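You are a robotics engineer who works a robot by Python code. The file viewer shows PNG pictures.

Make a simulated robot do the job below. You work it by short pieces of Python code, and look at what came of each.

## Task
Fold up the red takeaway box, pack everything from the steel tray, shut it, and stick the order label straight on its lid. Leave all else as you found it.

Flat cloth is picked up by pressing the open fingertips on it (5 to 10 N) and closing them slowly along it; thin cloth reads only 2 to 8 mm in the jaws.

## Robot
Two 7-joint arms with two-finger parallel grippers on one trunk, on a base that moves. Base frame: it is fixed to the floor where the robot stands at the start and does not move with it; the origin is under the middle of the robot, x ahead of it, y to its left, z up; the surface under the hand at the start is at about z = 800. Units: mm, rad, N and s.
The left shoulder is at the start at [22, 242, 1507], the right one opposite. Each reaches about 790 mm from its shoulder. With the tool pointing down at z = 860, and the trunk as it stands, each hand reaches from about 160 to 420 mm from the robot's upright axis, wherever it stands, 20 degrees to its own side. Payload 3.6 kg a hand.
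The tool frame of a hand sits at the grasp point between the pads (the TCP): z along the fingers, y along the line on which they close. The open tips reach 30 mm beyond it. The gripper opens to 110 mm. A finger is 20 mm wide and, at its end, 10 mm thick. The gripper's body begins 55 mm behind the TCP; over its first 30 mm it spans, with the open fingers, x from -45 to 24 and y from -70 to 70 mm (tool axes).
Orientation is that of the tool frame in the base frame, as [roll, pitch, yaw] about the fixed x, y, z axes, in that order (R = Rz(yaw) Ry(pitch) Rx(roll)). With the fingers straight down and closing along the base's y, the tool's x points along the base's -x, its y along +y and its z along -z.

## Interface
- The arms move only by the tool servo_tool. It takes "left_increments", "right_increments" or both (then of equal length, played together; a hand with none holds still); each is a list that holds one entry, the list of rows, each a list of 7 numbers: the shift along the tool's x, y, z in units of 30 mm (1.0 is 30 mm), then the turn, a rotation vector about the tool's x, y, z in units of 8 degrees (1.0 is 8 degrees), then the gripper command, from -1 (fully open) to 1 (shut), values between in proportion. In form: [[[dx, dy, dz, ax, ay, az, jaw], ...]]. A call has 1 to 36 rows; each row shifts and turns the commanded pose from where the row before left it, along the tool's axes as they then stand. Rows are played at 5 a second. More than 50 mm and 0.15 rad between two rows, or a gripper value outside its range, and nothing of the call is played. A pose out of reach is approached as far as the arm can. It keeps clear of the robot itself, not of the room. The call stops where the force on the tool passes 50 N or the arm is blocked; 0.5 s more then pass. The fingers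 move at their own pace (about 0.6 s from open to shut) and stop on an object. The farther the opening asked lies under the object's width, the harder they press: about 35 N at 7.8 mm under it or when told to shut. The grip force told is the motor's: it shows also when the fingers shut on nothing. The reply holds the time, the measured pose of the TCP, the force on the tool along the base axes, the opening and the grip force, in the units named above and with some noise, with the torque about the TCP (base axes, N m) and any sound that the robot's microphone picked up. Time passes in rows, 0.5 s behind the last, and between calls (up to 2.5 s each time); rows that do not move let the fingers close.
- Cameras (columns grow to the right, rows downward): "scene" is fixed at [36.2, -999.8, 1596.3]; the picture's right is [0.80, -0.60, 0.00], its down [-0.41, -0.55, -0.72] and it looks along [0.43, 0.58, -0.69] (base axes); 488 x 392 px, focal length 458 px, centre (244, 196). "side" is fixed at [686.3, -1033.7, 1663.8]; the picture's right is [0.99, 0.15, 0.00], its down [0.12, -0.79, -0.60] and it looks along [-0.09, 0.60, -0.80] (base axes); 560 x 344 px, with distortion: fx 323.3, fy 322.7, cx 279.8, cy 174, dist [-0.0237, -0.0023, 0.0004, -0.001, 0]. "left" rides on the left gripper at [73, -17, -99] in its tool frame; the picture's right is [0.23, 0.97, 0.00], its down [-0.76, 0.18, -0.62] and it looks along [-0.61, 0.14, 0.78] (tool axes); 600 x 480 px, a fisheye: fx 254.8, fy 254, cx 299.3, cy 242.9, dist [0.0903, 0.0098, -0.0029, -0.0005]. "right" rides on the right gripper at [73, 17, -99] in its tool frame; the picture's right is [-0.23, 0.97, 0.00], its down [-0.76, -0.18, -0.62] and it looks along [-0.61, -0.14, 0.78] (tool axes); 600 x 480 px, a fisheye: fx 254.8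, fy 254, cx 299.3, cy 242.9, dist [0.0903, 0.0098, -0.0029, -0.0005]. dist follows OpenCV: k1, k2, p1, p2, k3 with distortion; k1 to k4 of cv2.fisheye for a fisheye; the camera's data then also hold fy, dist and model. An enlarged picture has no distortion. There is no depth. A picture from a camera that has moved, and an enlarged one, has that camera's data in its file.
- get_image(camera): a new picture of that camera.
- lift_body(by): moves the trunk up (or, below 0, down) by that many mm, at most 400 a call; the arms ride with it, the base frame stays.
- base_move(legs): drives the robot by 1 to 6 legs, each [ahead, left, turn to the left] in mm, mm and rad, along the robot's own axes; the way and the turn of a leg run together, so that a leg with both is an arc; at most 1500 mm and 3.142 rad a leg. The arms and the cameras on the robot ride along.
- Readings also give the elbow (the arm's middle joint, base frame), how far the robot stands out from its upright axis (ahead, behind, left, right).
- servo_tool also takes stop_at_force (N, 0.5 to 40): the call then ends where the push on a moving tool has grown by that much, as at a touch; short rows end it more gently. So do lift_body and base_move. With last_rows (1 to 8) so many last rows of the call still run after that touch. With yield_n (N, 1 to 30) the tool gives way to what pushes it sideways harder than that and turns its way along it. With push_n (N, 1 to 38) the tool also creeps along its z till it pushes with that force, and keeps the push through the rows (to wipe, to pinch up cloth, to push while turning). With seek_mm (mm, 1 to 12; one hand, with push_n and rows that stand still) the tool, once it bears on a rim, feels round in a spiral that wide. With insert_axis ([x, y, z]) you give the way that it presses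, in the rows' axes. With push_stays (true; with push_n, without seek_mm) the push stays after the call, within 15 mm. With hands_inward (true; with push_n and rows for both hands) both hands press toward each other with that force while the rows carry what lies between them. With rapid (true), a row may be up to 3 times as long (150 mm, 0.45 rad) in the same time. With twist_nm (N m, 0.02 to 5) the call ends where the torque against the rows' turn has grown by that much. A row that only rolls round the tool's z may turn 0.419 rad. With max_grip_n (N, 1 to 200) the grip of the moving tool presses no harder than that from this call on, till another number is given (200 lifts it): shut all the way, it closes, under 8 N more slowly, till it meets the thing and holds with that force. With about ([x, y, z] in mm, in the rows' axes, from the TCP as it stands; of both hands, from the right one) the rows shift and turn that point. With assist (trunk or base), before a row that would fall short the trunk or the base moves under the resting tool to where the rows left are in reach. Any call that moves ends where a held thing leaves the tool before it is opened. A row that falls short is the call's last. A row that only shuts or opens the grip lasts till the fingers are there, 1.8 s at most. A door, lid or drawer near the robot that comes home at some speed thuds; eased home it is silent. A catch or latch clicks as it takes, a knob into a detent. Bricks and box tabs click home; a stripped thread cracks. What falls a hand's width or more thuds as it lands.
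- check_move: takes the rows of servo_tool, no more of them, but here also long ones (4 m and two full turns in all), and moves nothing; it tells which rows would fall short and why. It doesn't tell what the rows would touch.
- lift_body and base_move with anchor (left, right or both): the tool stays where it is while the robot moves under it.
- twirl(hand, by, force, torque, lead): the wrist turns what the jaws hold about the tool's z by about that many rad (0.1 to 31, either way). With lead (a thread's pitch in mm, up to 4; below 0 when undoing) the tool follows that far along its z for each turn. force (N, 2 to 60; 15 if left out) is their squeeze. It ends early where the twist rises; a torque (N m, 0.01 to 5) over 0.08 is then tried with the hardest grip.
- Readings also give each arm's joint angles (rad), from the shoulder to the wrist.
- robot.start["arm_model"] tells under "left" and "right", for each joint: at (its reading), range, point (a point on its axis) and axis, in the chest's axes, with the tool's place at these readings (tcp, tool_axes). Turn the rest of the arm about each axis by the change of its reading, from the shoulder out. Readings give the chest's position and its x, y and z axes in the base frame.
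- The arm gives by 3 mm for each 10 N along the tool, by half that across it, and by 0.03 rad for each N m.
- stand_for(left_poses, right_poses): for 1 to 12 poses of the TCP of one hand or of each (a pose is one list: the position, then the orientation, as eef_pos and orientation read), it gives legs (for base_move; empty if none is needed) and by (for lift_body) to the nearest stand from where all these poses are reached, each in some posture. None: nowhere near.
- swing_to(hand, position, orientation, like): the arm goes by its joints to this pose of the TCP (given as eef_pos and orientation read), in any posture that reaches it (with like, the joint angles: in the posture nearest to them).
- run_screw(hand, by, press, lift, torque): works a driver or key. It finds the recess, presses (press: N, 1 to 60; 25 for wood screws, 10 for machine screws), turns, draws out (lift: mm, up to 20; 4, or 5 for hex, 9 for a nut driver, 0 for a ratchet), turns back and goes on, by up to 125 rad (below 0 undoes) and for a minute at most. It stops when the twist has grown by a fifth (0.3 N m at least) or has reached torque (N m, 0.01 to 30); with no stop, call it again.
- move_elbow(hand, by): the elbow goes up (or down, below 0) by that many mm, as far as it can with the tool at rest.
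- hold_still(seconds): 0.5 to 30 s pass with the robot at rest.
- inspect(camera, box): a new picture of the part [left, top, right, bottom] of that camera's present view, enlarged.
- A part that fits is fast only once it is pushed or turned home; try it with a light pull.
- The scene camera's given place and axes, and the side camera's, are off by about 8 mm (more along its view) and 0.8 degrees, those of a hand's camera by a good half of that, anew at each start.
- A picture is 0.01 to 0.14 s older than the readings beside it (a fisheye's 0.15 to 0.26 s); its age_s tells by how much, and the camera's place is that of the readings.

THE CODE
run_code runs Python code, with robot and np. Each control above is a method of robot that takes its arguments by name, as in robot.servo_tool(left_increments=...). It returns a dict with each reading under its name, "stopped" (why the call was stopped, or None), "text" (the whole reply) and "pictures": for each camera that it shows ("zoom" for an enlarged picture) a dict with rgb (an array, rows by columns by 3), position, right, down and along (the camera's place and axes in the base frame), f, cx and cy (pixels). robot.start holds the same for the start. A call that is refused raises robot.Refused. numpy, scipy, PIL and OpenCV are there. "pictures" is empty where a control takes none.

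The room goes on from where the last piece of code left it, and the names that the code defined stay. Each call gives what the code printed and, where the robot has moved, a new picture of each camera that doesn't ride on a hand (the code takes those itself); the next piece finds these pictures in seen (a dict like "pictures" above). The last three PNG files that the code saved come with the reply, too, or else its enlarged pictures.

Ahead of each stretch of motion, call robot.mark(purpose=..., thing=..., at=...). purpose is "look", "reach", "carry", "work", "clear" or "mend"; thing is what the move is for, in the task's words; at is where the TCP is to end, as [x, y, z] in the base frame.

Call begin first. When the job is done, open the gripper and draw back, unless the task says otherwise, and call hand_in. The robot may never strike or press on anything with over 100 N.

Request:
begin()

```text
The code runs in /workdir/runs/start0.
time: 0.0
left_eef_pos: [407.6, 58.2, 1011.2]
left_orientation: [3.14, 0.0, 3.141]
left_ft_force: [0.8, -0.8, 0.2]
left_wrist_torque: [0.05, 0.0, 0.03]
left_grip_width: 109.9
left_finger_force: 0.1
left_joint angles: [0.353, -0.12, -0.473, 1.225, 0.684, -1.936, 1.114]
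left_elbow: [150.5, 189.9, 1223.4]
right_eef_pos: [354.2, -316.5, 1043.8]
right_orientation: [-3.141, 0.0, -3.141]
right_ft_force: [-0.1, 0.1, -0.9]
right_wrist_torque: [0.01, 0.05, 0.02]
right_grip_width: 109.9
right_finger_force: 0.1
right_joint angles: [0.11, -0.089, 0.323, 1.719, 2.218, 2.244, 1.997]
right_elbow: [84.1, -219.5, 1198.0]
trunk travel left (down, up): [-620.0, 143.0]
robot x, y, heading: [2.4, 2.8, 0.004]
stands out: [465.0, 270.0, 301.0, 386.0]
chest position: [1.7, -1.0, 1505.8]
chest axes: [[1.0, 0.0, -0.0054], [0.0, 1.0, 0.0001], [0.0054, -0.0001, 1.0]]
at 0 s; pictures: scene, side
```

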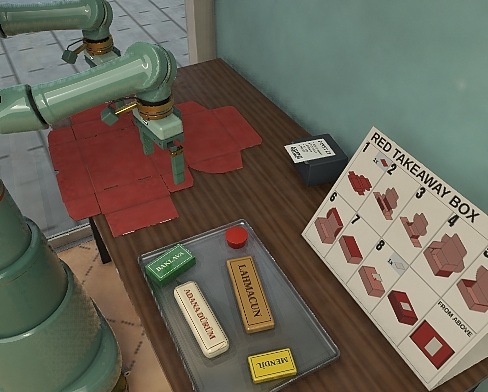

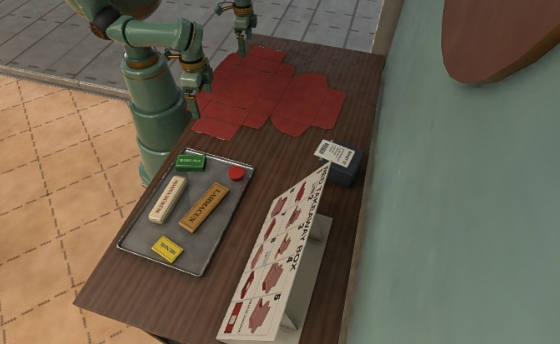

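```python
from PIL import Image
import os
print(robot.start.keys())
print(robot.start['text'] if 'text' in robot.start else '')
def save(p,name):
    Image.fromarray(np.asarray(p['rgb']).astype(np.uint8)).save(name)
r=robot.inspect(camera='scene',box=[290,110,488,392])
save(r['pictures']['zoom'],'a.png')
print({k:v for k,v in r['pictures']['zoom'].items() if k!='rgb'}, r['pictures']['zoom']['rgb'].shape)
r=robot.get_image(camera='left'); L0=r['pictures']['left']; save(L0,'b.png')
r=robot.get_image(camera='right'); R0=r['pictures']['right']; save(R0,'c.png')
print({k:v for k,v in L0.items() if k!='rgb'})
print({k:v for k,v in R0.items() if k!='rgb'})
print(robot.start['arm_model'])
```

```text
dict_keys(['stopped', 'text', 'time', 'left_eef_pos', 'left_orientation', 'left_ft_force', 'left_wrist_torque', 'left_grip_width', 'left_finger_force', 'left_joint angles', 'left_elbow', 'right_eef_pos', 'right_orientation', 'right_ft_force', 'right_wrist_torque', 'right_grip_width', 'right_finger_force', 'right_joint angles', 'right_elbow', 'trunk travel left (down, up)', 'robot x, y, heading', 'stands out', 'chest position', 'chest axes', 'pictures', 'arm_model'])
time: 0.0
left_eef_pos: [407.6, 58.2, 1011.2]
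left_orientation: [3.14, 0.0, 3.141]
left_ft_force: [0.8, -0.8, 0.2]
left_wrist_torque: [0.05, 0.0, 0.03]
left_grip_width: 109.9
left_finger_force: 0.1
left_joint angles: [0.353, -0.12, -0.473, 1.225, 0.684, -1.936, 1.114]
left_elbow: [150.5, 189.9, 1223.4]
right_eef_pos: [354.2, -316.5, 1043.8]
right_orientation: [-3.141, 0.0, -3.141]
right_ft_force: [-0.1, 0.1, -0.9]
right_wrist_torque: [0.01, 0.05, 0.02]
right_grip_width: 109.9
right_finger_force: 0.1
right_joint angles: [0.11, -0.089, 0.323, 1.719, 2.218, 2.244, 1.997]
right_elbow: [84.1, -219.5, 1198.0]
trunk travel left (down, up): [-620.0, 143.0]
robot x, y, heading: [2.4, 2.8, 0.004]
stands out: [465.0, 270.0, 301.0, 386.0]
chest position: [1.7, -1.0, 1505.8]
chest axes: [[1.0, 0.0, -0.0054], [0.0, 1.0, 0.0001], [0.0054, -0.0001, 1.0]]
{'position': array([  36.2, -999.8, 1596.3]), 'right': array([ 0.8003, -0.5996,  0.    ]), 'down': array([-0.413 , -0.5513, -0.7249]), 'along': array([ 0.4347,  0.5802, -0.6888]), 'f': 636.0, 'cx': 148.8, 'cy': 119.5, 'age_s': 0.082} (392, 488, 3)
{'position': array([ 334.4,   41.4, 1109.2]), 'right': array([-0.2288,  0.9735,  0.    ]), 'down': array([0.7614, 0.1789, 0.6231]), 'along': array([ 0.6066,  0.1426, -0.7822]), 'f': 254.8, 'cx': 299.3, 'cy': 242.9, 'fy': 254.0, 'dist': array([ 0.0903,  0.0098, -0.0029, -0.0005]), 'model': 'fisheye', 'age_s': 0.204}
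{'position': array([ 282. , -298.7, 1142.8]), 'right': array([0.2271, 0.9739, 0.0033]), 'down': array([ 0.7612, -0.1796,  0.6231]), 'along': array([ 0.6075, -0.1391, -0.7821]), 'f': 254.8, 'cx': 299.3, 'cy': 242.9, 'fy': 254.0, 'dist': array([ 0.0903,  0.0098, -0.0029, -0.0005]), 'model': 'fisheye', 'age_s': 0.213}
{'left': {'at': [0.35291, -0.12025, -0.47281, 1.22522, 0.68347, -1.93627, 1.11352], 'range': [[-1.15192, 2.96706], [-0.40143, 2.56563], [-2.56563, 2.56563], [0.03491, 2.51327], [-2.86234, 2.86234], [-2.86234, 2.86234], [-3.00197, 3.00197]], 'point': [[19.5, 173.8, 0.2], [19.5, 241.8, 0.2], [51.7, 230.6, -87.0], [150.5, 191.2, -279.9], [233.3, 149.4, -307.0], [406.6, 58.2, -302.6], [406.9, 58.2, -357.6]], 'axis': [[0.0, -1.0, 0.0001], [0.9383, 0.0, 0.3458], [-0.3433, 0.12, 0.9315], [-0.4642, -0.8839, -0.0572], [-0.8845, 0.466, -0.0224], [-0.7795, -0.3824, 0.4961], [-0.0053, 0.0, 1.0]], 'slides': [False, False, False, False, False, False, False], 'tcp': [407.6, 58.2, -492.6], 'tool_axes': [[-1.0, -0.0002, -0.0053], [-0.0002, 1.0, 0.0], [0.0053, 0.0, -1.0]]}, 'right': {'at': [0.10943, -0.08884, 0.32271, 1.7195, 2.21796, 2.2438, 1.99718], 'range': [[-1.15192, 2.96706], [-0.40143, 2.56563], [-2.56563, 2.56563], [0.03491, 2.51327], [-2.86234, 2.86234], [-2.86234, 2.86234], [-3.00197, 3.00197]], 'point': [[19.5, -173.6, 0.3], [19.5, -241.6, 0.3], [29.8, -233.3, -92.4], [81.2, -223.1, -306.4], [173.1, -252.0, -314.2], [353.1, -315.7, -270.7], [353.4, -315.7, -325.7]], 'axis': [[0.0, -1.0, 0.0001], [-0.994, 0.0, -0.1096], [0.1091, 0.0886, -0.9901], [-0.306, -0.9447, -0.1183], [0.9191, -0.3255, 0.2219], [0.7909, 0.3586, -0.4959], [0.0052, 0.0004, -1.0]], 'slides': [False, False, False, False, False, False, False], 'tcp': [354.1, -315.6, -460.7], 'tool_axes': [[-1.0, -0.0002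, -0.0052], [-0.0002, 1.0, 0.0004], [0.0052, 0.0004, -1.0]]}}
at 0 s; pictures: a.png, b.png, c.png
```

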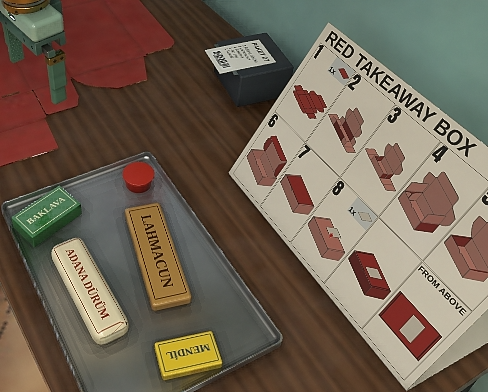

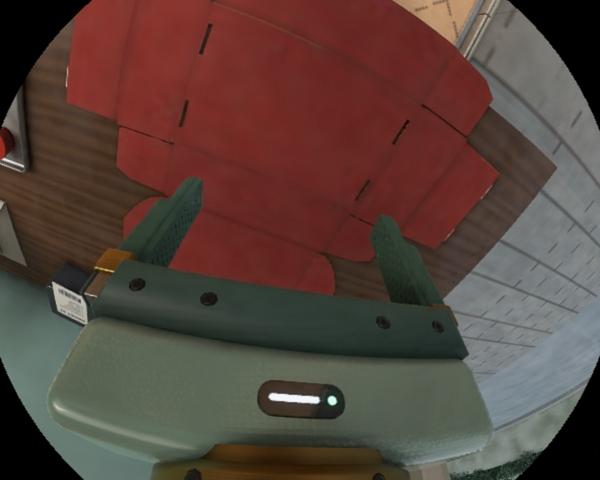

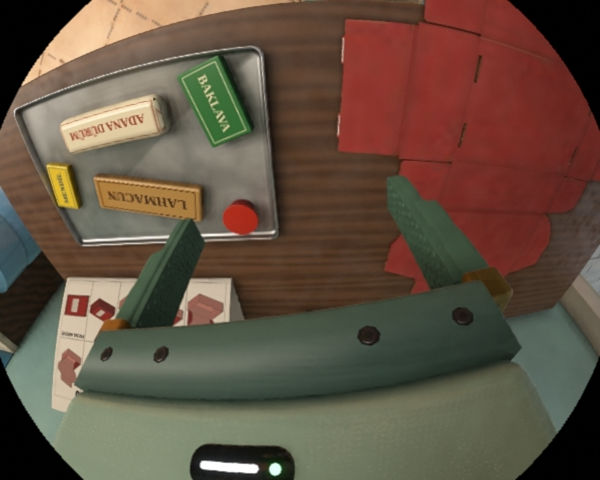

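```python
def zoom(cam,box,name,scale=2):
    r=robot.inspect(camera=cam,box=box)
    p=r['pictures']['zoom']
    im=Image.fromarray(np.asarray(p['rgb']).astype(np.uint8))
    if scale!=1: im=im.resize((int(im.width*scale),int(im.height*scale)),Image.LANCZOS)
    im.save(name)
    return p
p=zoom('scene',[335,130,435,250],'a.png')
p=zoom('scene',[400,170,488,330],'b.png')
p=zoom('scene',[305,190,425,330],'c.png')
```

```text
at 0 s; pictures: a.png, b.png, c.png
```

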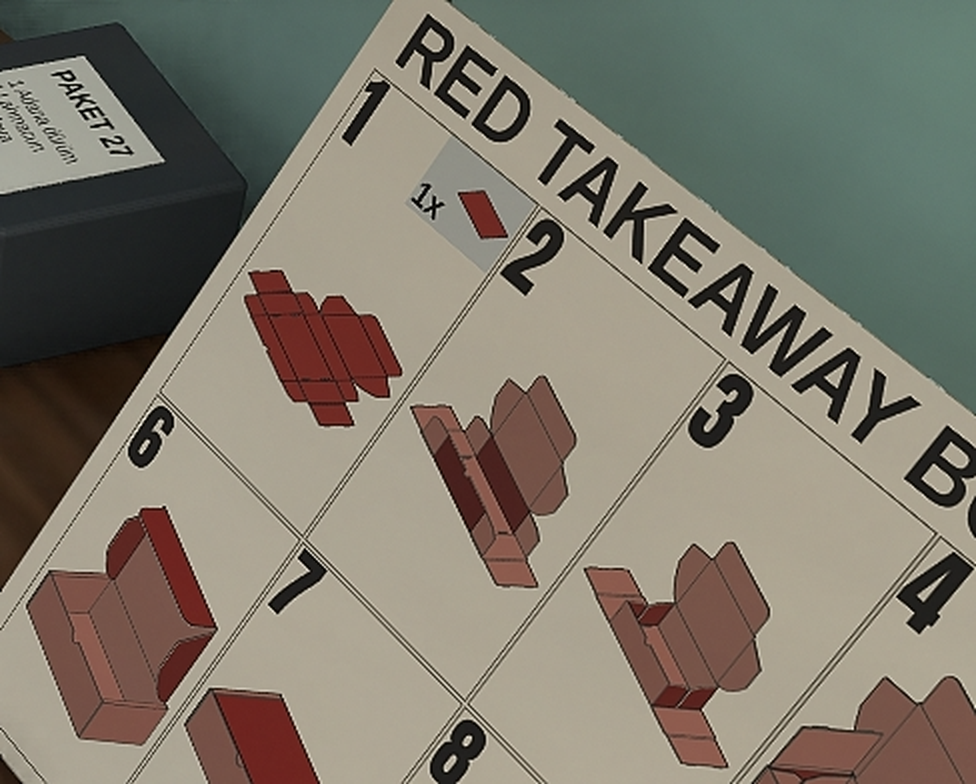

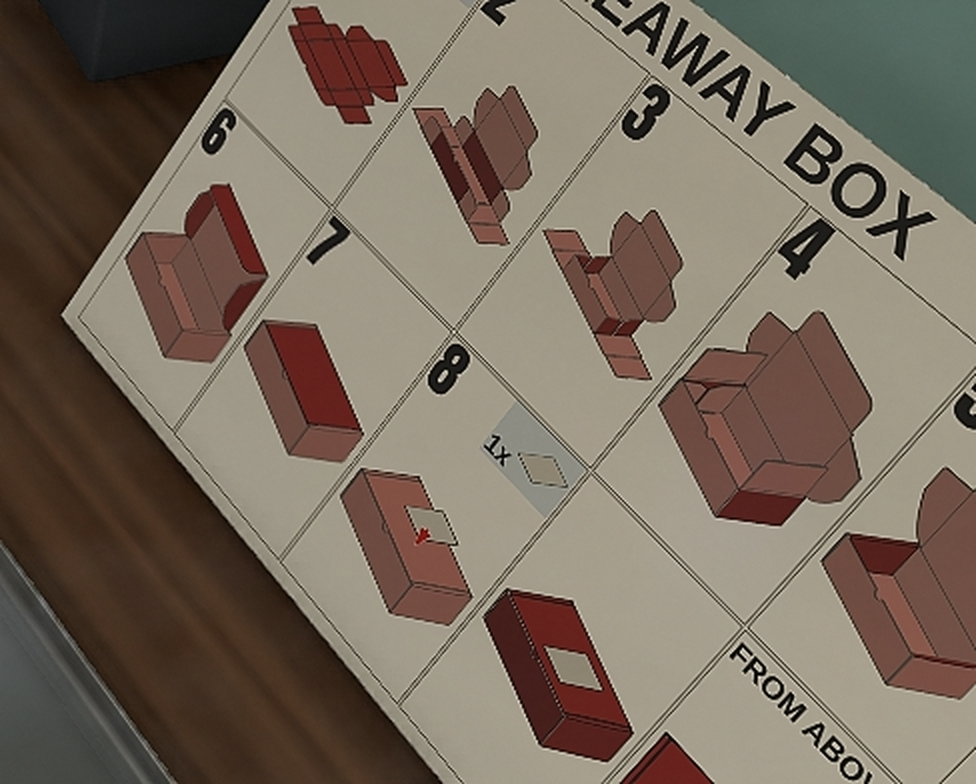

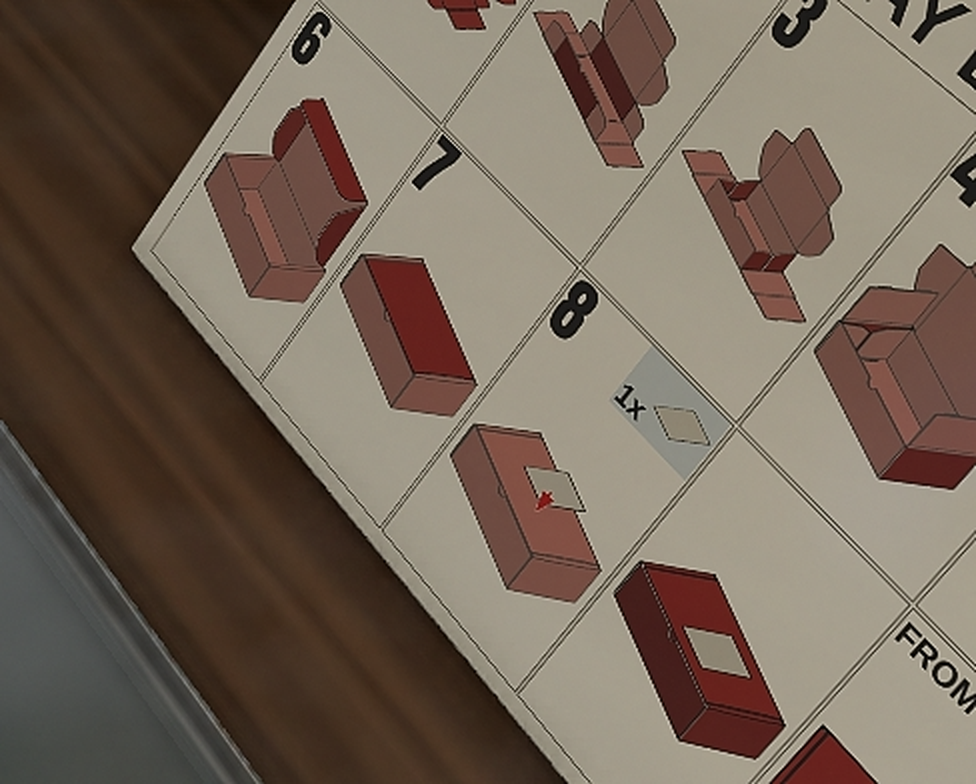

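```python
import cv2
from scipy.spatial.transform import Rotation as Rot
def proj(p,P):
    P=np.asarray(P,float); d=P-np.asarray(p['position'])
    x=d@np.asarray(p['right']); y=d@np.asarray(p['down']); z=d@np.asarray(p['along'])
    fx=p['f']; fy=p.get('fy',fx)
    if p.get('model')=='fisheye':
        r=np.hypot(x,y); th=np.arctan2(r,z); k=p['dist']
        thd=th*(1+k[0]*th**2+k[1]*th**4+k[2]*th**6+k[3]*th**8)
        s=thd/np.maximum(r,1e-9)
        u=fx*x*s+p['cx']; v=fy*y*s+p['cy']
        bad=th>1.5
    else:
        bad=z<=1e-6
        z=np.where(bad,1,z)
        a=x/z;b=y/z
        if 'dist' in p and p['dist'] is not None:
            k1,k2,p1,p2,k3=p['dist']; r2=a*a+b*b
            c=1+k1*r2+k2*r2*r2+k3*r2**3
            a,b=a*c+2*p1*a*b+p2*(r2+2*a*a), b*c+p1*(r2+2*b*b)+2*p2*a*b
        u=fx*a+p['cx']; v=fy*b+p['cy']
    u=np.where(bad,-1e4,u); v=np.where(bad,-1e4,v)
    return np.stack([u,v],-1)
def ray(p,uv):
    fx=p['f']; fy=p.get('fy',fx)
    a=(uv[0]-p['cx'])/fx; b=(uv[1]-p['cy'])/fy
    if p.get('model')=='fisheye':
        thd=np.hypot(a,b); k=p['dist']; th=thd
        for i in range(30):
            th=thd/(1+k[0]*th**2+k[1]*th**4+k[2]*th**6+k[3]*th**8)
        s=np.sin(th)/max(thd,1e-9); d=np.array([a*s,b*s,np.cos(th)])
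    else:
        if 'dist' in p and p['dist'] is not None:
            K=np.array([[fx,0,p['cx']],[0,fy,p['cy']],[0,0,1]])
            a,b=cv2.undistortPoints(np.array([[uv]],float),K,np.array(p['dist']))[0,0]
        d=np.array([a,b,1.0]); d/=np.linalg.norm(d)
    return d[0]*np.asarray(p['right'])+d[1]*np.asarray(p['down'])+d[2]*np.asarray(p['along'])
def onz(p,uv,z):
    d=ray(p,uv); o=np.asarray(p['position']); return o+d*(z-o[2])/d[2]
def tri(obs):
    A=np.zeros((3,3));b=np.zeros(3)
    for p,uv in obs:
        d=ray(p,uv);M=np.eye(3)-np.outer(d,d);A+=M;b+=M@np.asarray(p['position'])
    X=np.linalg.solve(A,b)
    return X,[float(np.linalg.norm(np.cross(X-np.asarray(p['position']),ray(p,uv)))) for p,uv in obs]
def planeview(p,O,U,V,w,h):
    jj,ii=np.meshgrid(np.arange(w),np.arange(h))
    P=np.asarray(O)+jj[...,None]*np.asarray(U)+ii[...,None]*np.asarray(V)
    uv=proj(p,P).astype(np.float32)
    return cv2.remap(np.asarray(p['rgb']).astype(np.uint8),uv[...,0],uv[...,1],cv2.INTER_CUBIC)
def ortho(p,x0,x1,y0,y1,z,s=2.0,grid=50,gain=1.0):
    # picture up = +x, left = +y
    w=int((y1-y0)*s);h=int((x1-x0)*s)
    im=planeview(p,[x1,y1,z],[0,-1/s,0],[-1/s,0,0],w,h)
    im=np.clip(im.astype(float)*gain,0,255).astype(np.uint8).copy()
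    if grid:
        for x in range(int(np.ceil(x0/grid))*grid,int(x1)+1,grid):
            i=int(round((x1-x)*s)); cv2.putText(im,str(x),(2,i+4),0,0.4,(255,255,0),1)
            for y in range(int(np.ceil(y0/grid))*grid,int(y1)+1,grid):
                j=int(round((y1-y)*s)); cv2.drawMarker(im,(j,i),(0,255,255),cv2.MARKER_CROSS,7,1)
        for y in range(int(np.ceil(y0/grid))*grid,int(y1)+1,grid):
            j=int(round((y1-y)*s)); cv2.putText(im,str(y),(j-12,12),0,0.4,(255,255,0),1)
    return im
def S(im,name): Image.fromarray(im).save(name)
SC0=robot.get_image(camera='scene')['pictures']['scene']; SD0=robot.get_image(camera='side')['pictures']['side']
print({k:v for k,v in SD0.items() if k!='rgb'})
# sheet corners: TL, BL
print(tri([(SC0,(374,126.5)),(SD0,(328,162))]))
print(tri([(SC0,(302,235)),(SD0,(271,203))]))
S(ortho(L0,150,750,-350,350,800,1.6),'a.png')
S(ortho(R0,150,750,-750,150,800,1.3),'b.png')
pz=robot.inspect(camera='side',box=[180,30,380,160])['pictures']['zoom']
S(ortho(pz,150,750,-350,350,800,1.6),'c.png')
```

```text
{'position': array([  686.3, -1033.7,  1663.8]), 'right': array([0.9893, 0.1458, 0.    ]), 'down': array([ 0.1163, -0.789 , -0.6033]), 'along': array([-0.088 ,  0.5969, -0.7975]), 'f': 323.3, 'cx': 279.8, 'cy': 174.0, 'fy': 322.7, 'dist': array([-0.0237, -0.0023,  0.0004, -0.001 ,  0.    ]), 'model': 'radial', 'age_s': 0.078}
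(array([ 730.39989865, -523.06193806, 1045.17408909]), [5.076312373624058, 5.0765234000638975])
(array([ 578.91774578, -500.56724138,  785.33793799]), [4.504780006310453, 4.504776194514072])
at 0 s; pictures: a.png, b.png, c.png
```

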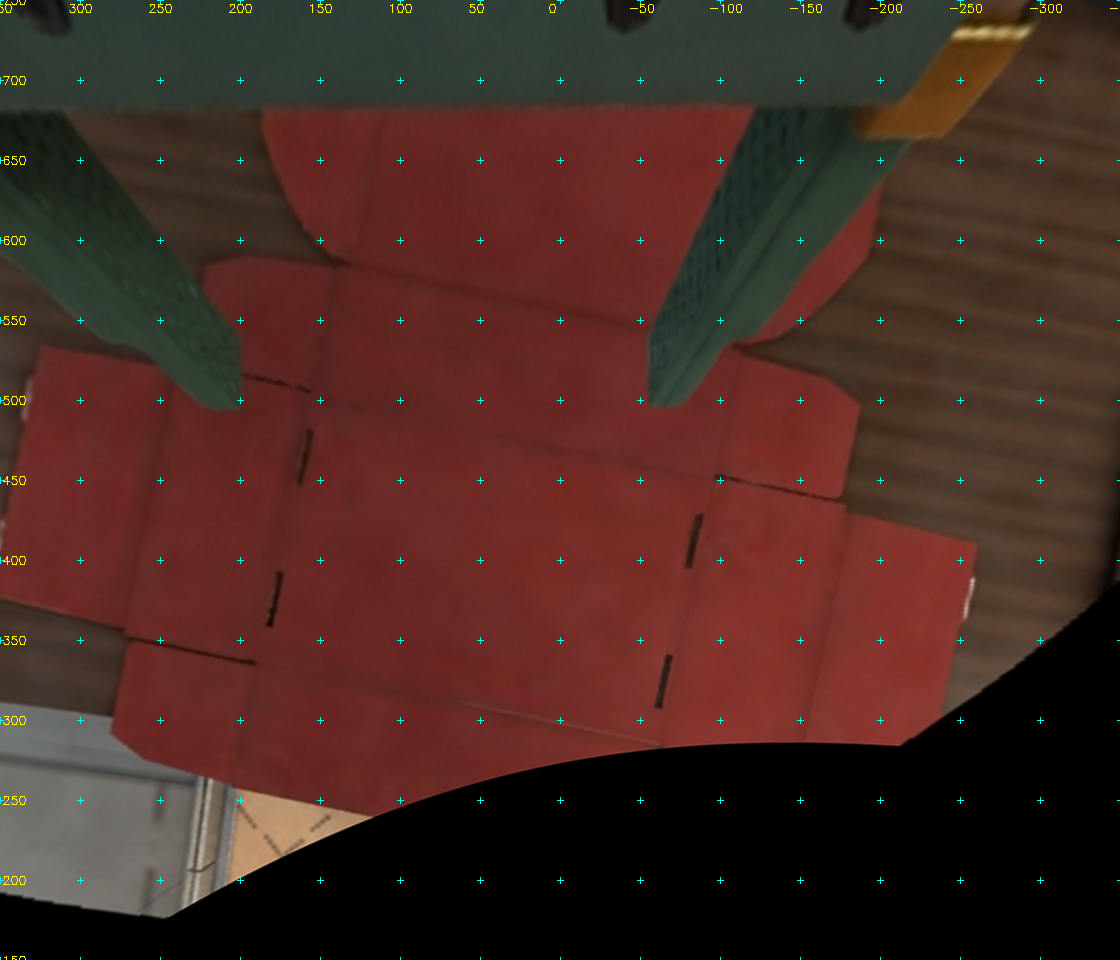

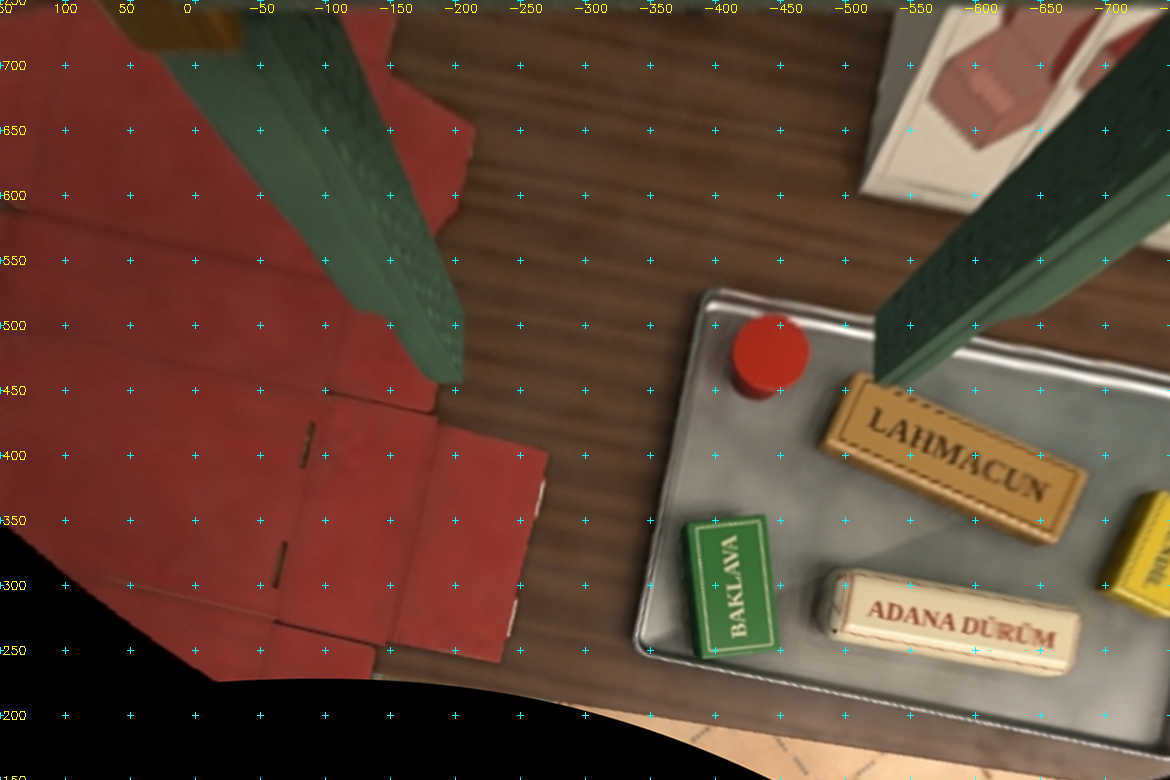

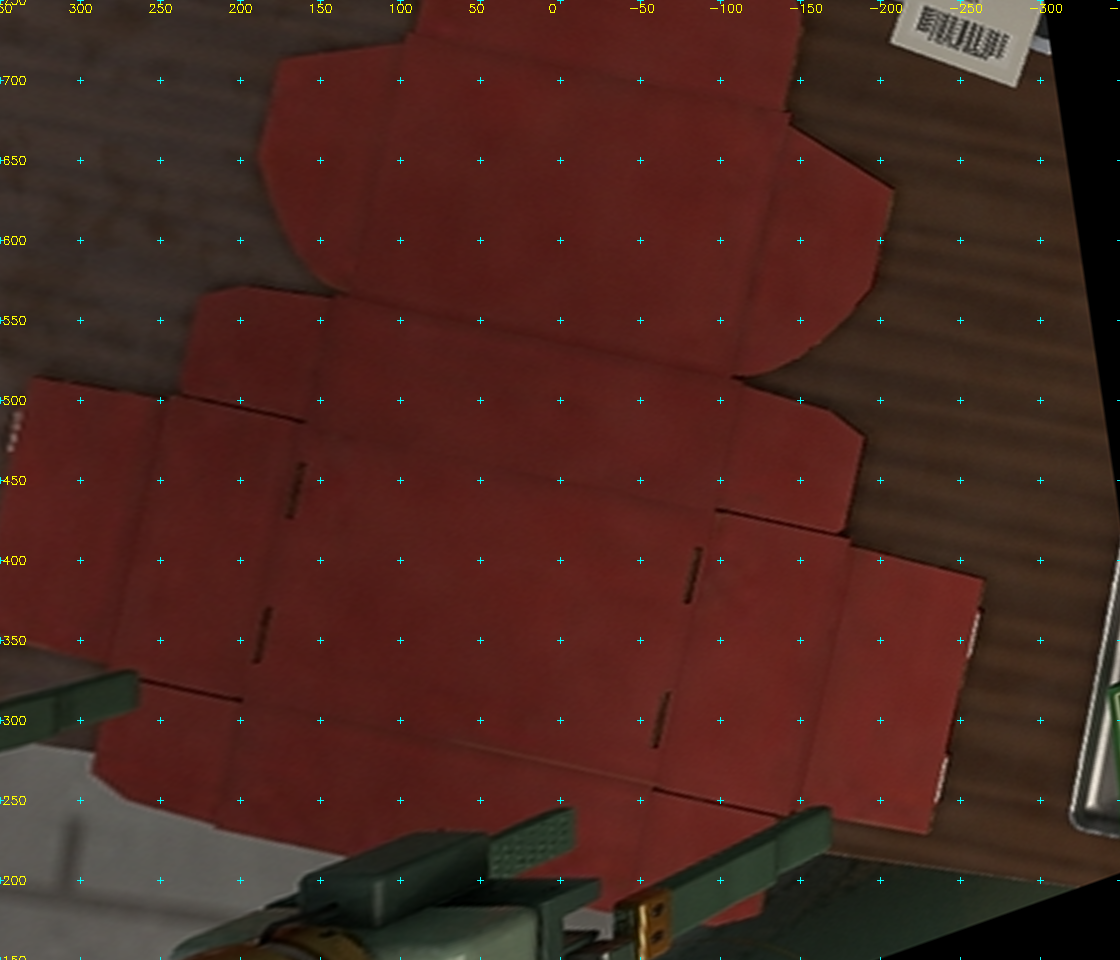

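```python
def Z(cam,box): return robot.inspect(camera=cam,box=[int(b) for b in box])['pictures']['zoom']
def mosaic(ps,O,U,V,w,h):
    jj,ii=np.meshgrid(np.arange(w),np.arange(h))
    P=np.asarray(O,float)+jj[...,None]*np.asarray(U,float)+ii[...,None]*np.asarray(V,float)
    acc=np.zeros((h,w,3));ws=np.zeros((h,w))
    for p in ps:
        uv=proj(p,P).astype(np.float32); H,W=p['rgb'].shape[:2]
        im=cv2.remap(np.asarray(p['rgb']).astype(np.uint8),uv[...,0],uv[...,1],cv2.INTER_CUBIC).astype(float)
        wt=np.clip(np.minimum(np.minimum(uv[...,0]-2,W-3-uv[...,0]),np.minimum(uv[...,1]-2,H-3-uv[...,1])),0,40)*(p['f']/1000)**3
        acc+=im*wt[...,None];ws+=wt
    return np.clip(acc/np.maximum(ws,1e-9)[...,None],0,255).astype(np.uint8)
sheetZ=[Z('scene',[x,y,x+84,y+68]) for x in (300,350,404) for y in (120,170,220,270,324)]
TL=np.array([730.4,-523,1045.]);BL=np.array([578.9,-500.6,785.3])
u=np.array([np.sin(np.radians(-11.5)),-np.cos(np.radians(-11.5)),0]); v=(BL-TL);v-=u*(v@u);v/=np.linalg.norm(v)
im=mosaic(sheetZ,TL-10*u-10*v,u/3,v/3,1400,980);S(im,'a.png')
p=zoom('scene',[275,125,355,190],'b.png')
p=zoom('side',[300,130,380,195],'c.png')
```

```text
at 0 s; pictures: a.png, b.png, c.png
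```

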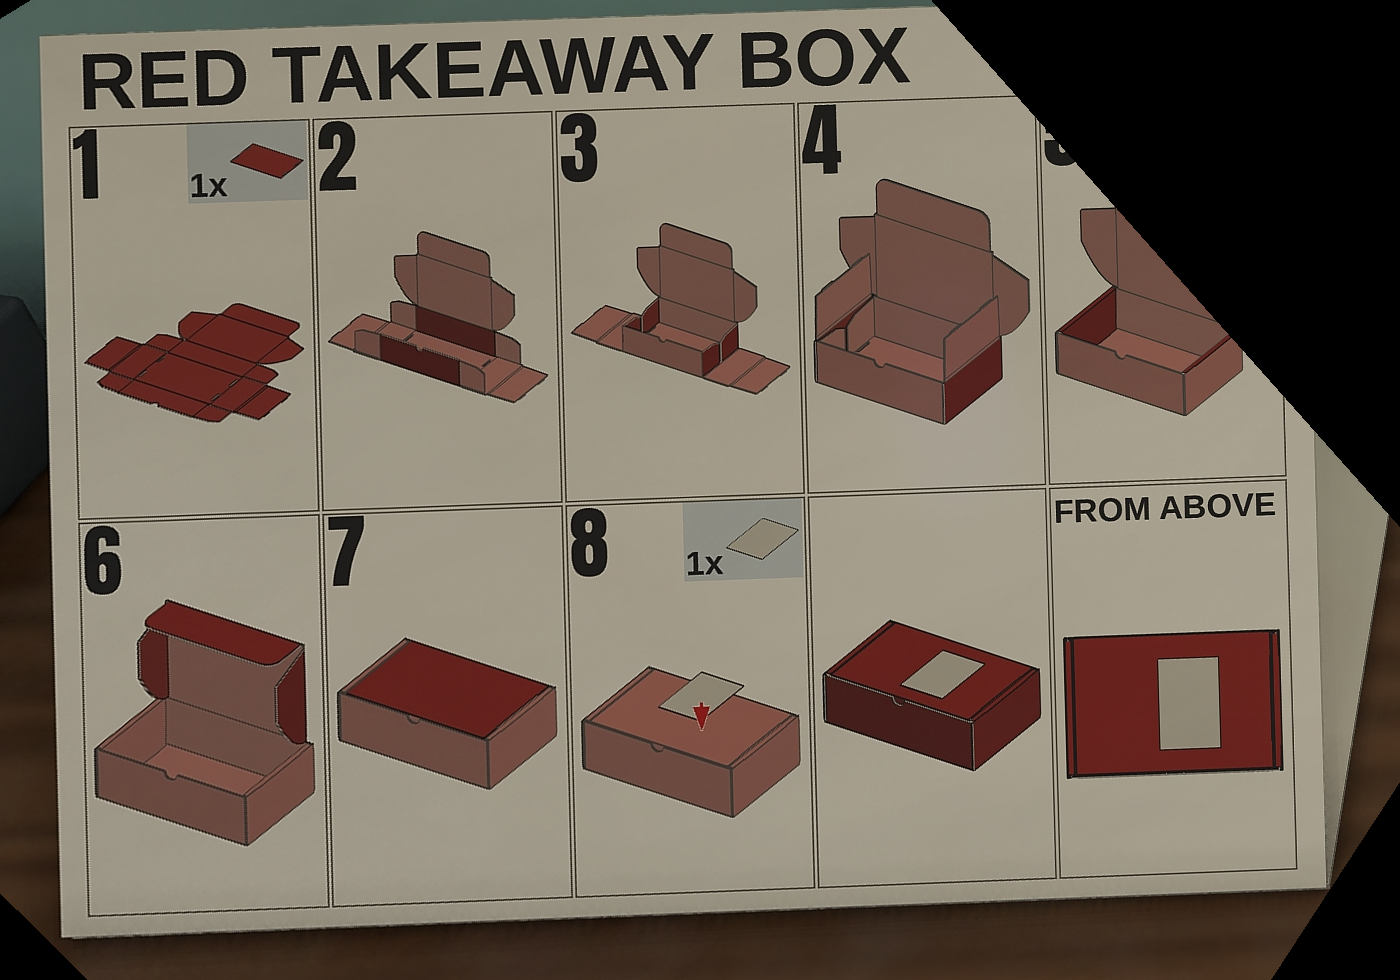

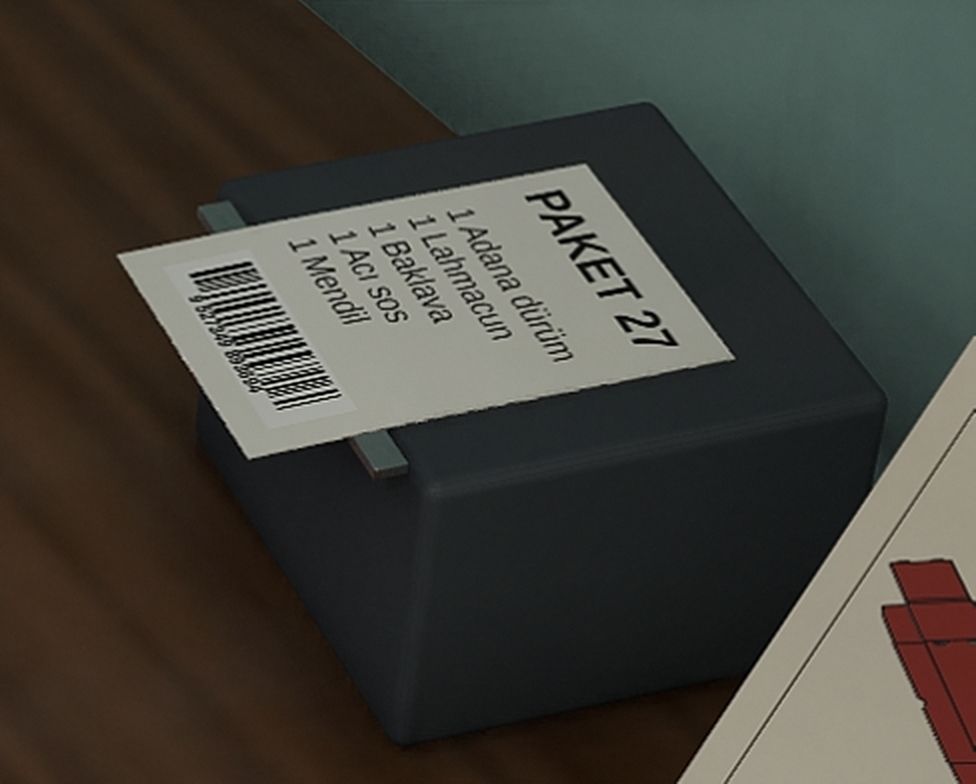

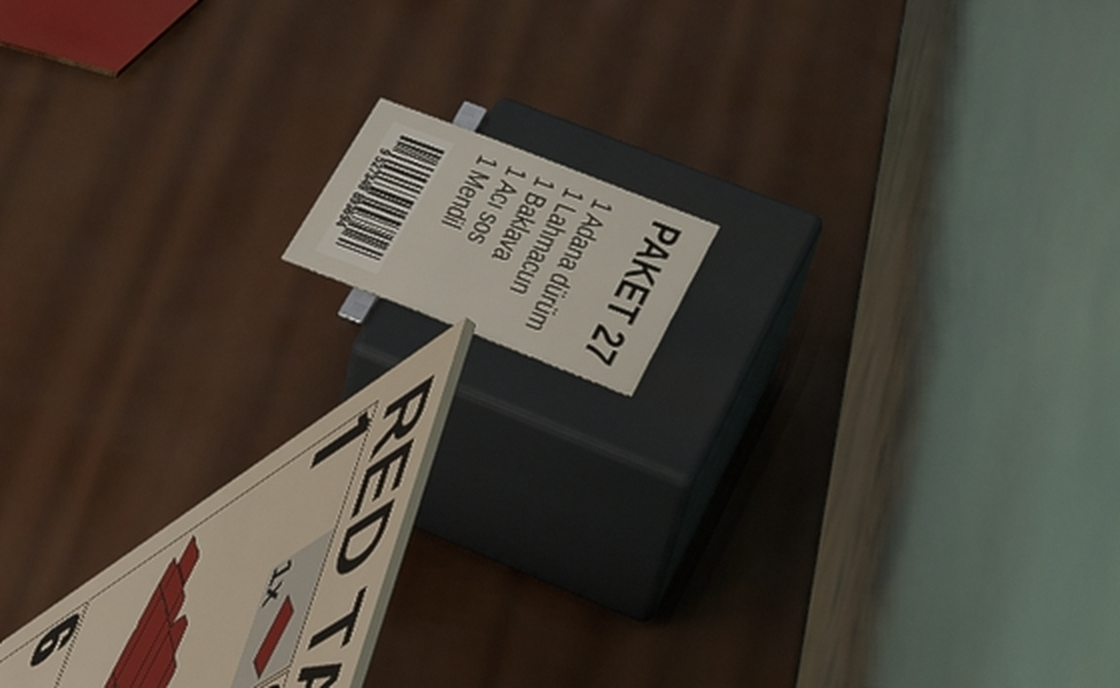

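```python
sideZ=[Z('side',[x,y,x+94,y+58]) for x in (185,225,265) for y in (35,65,95)]
sceneZ=[Z('scene',[x,y,x+84,y+68]) for x in (35,85,135,190) for y in (80,130,175)]
leftZ=[Z('left',[x,y,x+200,y+160]) for x in (40,130,220,320) for y in (0,70,140)]
rightZ=[Z('right',[x,y,x+170,y+136]) for x in (310,370,430) for y in (0,70,140,190)]
def orthoM(ps,x0,x1,y0,y1,z,s=2.0,grid=50,gain=1.0,th=0.0,org=(0,0)):
    w=int((y1-y0)*s);h=int((x1-x0)*s)
    ex=np.array([np.cos(th),np.sin(th),0]);ey=np.array([-np.sin(th),np.cos(th),0])
    im=mosaic(ps,np.array([org[0],org[1],z])+x1*ex+y1*ey,-ey/s,-ex/s,w,h)
    im=np.clip(im.astype(float)*gain,0,255).astype(np.uint8).copy()
    if grid:
        for x in range(int(np.ceil(x0/grid))*grid,int(x1)+1,grid):
            i=int(round((x1-x)*s)); cv2.putText(im,str(x),(2,i+4),0,0.4,(255,255,0),1)
            for y in range(int(np.ceil(y0/grid))*grid,int(y1)+1,grid):
                j=int(round((y1-y)*s)); cv2.drawMarker(im,(j,i),(0,255,255),cv2.MARKER_CROSS,7,1)
        for y in range(int(np.ceil(y0/grid))*grid,int(y1)+1,grid):
            j=int(round((y1-y)*s)); cv2.putText(im,str(y),(j-12,12),0,0.4,(255,255,0),1)
    return im
th0=np.radians(-11.5); org0=(390,45)
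S(orthoM(sideZ,-220,430,-330,350,800,2,gain=1.6,th=th0,org=org0),'a.png')
S(orthoM(sceneZ,-220,430,-330,350,800,2,gain=1.6,th=th0,org=org0),'b.png')
S(orthoM(leftZ,-220,430,-330,350,800,2,gain=1.6,th=th0,org=org0),'c.png')
```

```text
at 0 s; pictures: a.png, b.png, c.png
```

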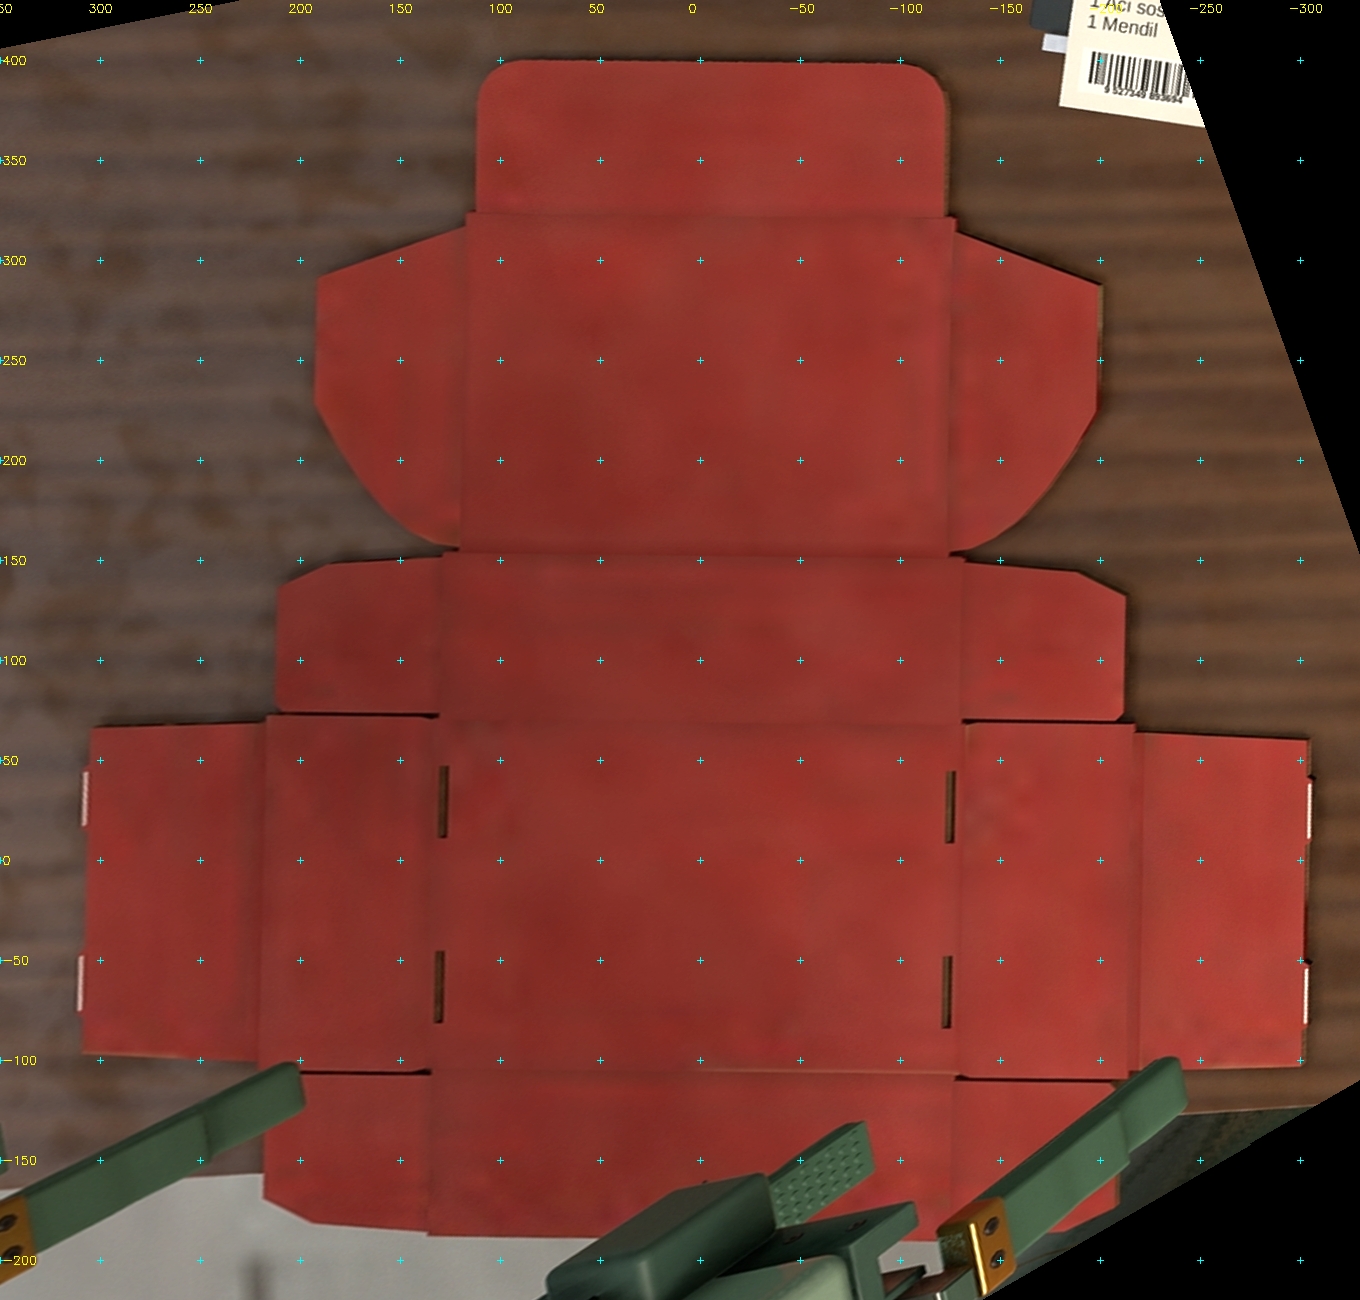

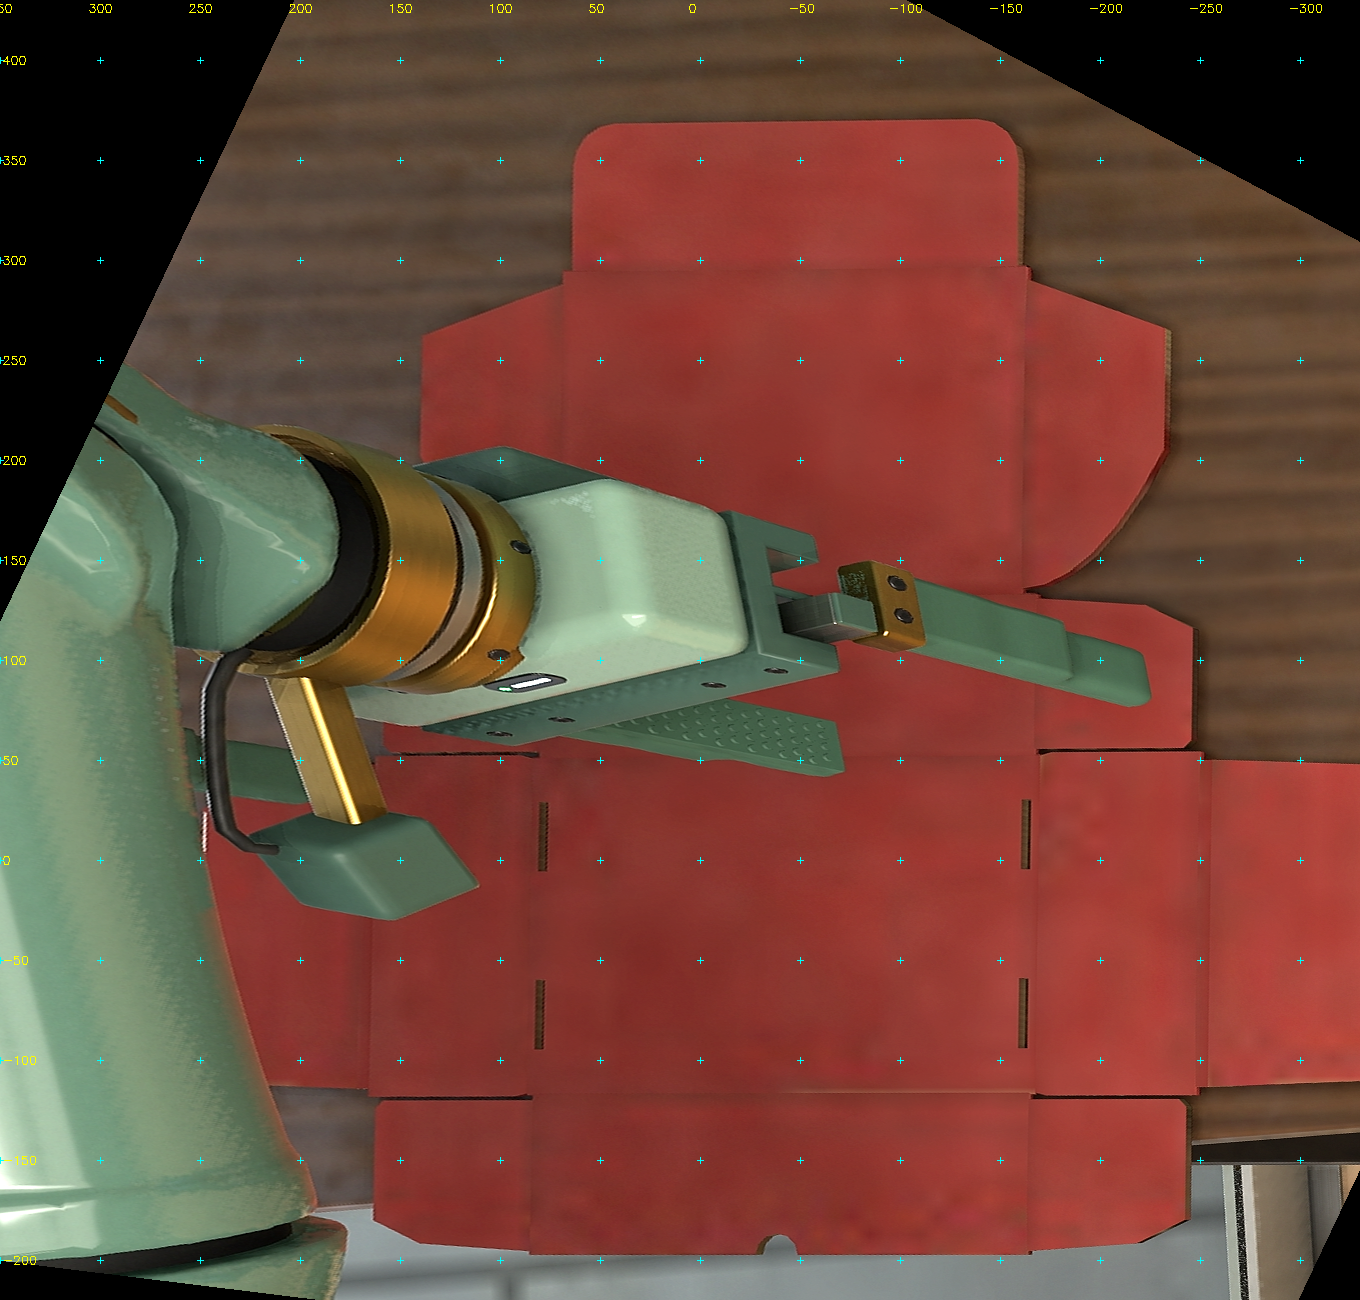

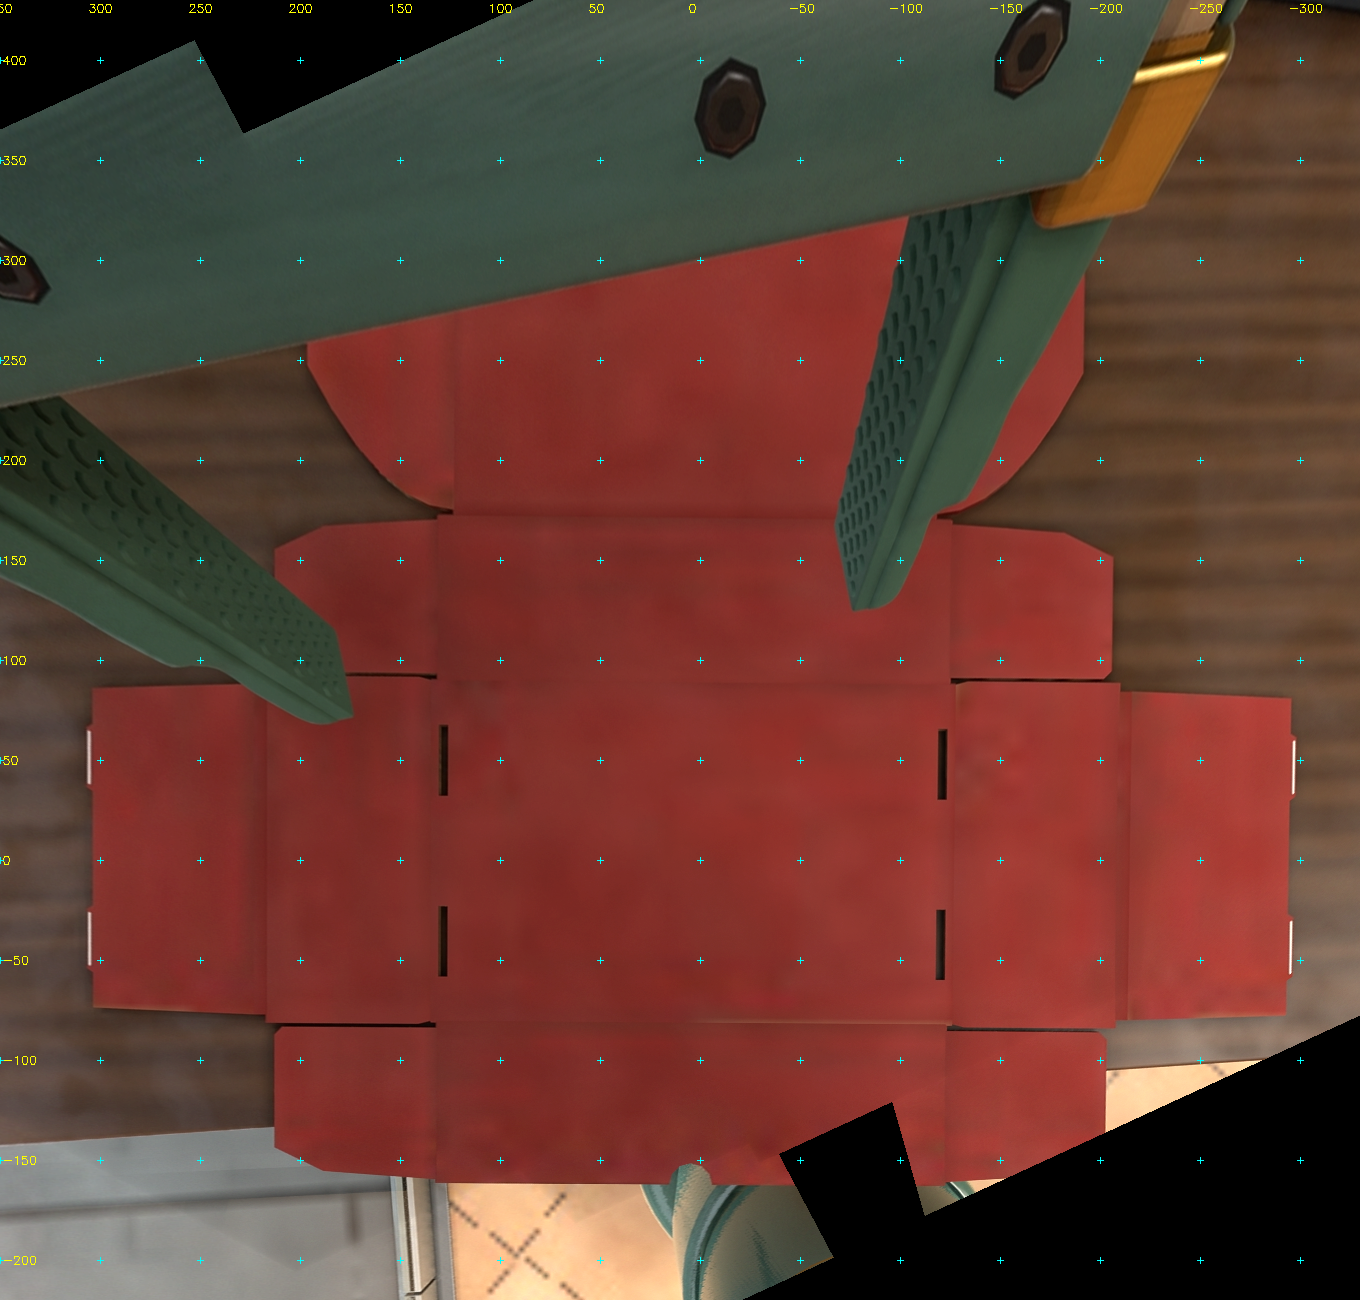

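```python
S(orthoM(rightZ,-220,430,-330,350,800,2,gain=1.6,th=th0,org=org0),'a.png')
print(robot.start['right_eef_pos'])
tipR=np.array([354.2,-316.5,1043.8-30]); tipL=np.array([407.6,58.2,1011.2-30])
print(proj(SC0,tipR),proj(SC0,tipL),proj(SD0,tipR),proj(SD0,tipL))
pA=zoom('scene',[115,115,205,190],'b.png')
pB=zoom('side',[165,15,305,125],'c.png')
```

```text
[354.2, -316.5, 1043.8]
[168.12831896 154.06681416] [115.35398119  85.04673146] [205.70816253 103.92915734] [249.01221736  47.09044191]
at 0 s; pictures: a.png, b.png, c.png
```

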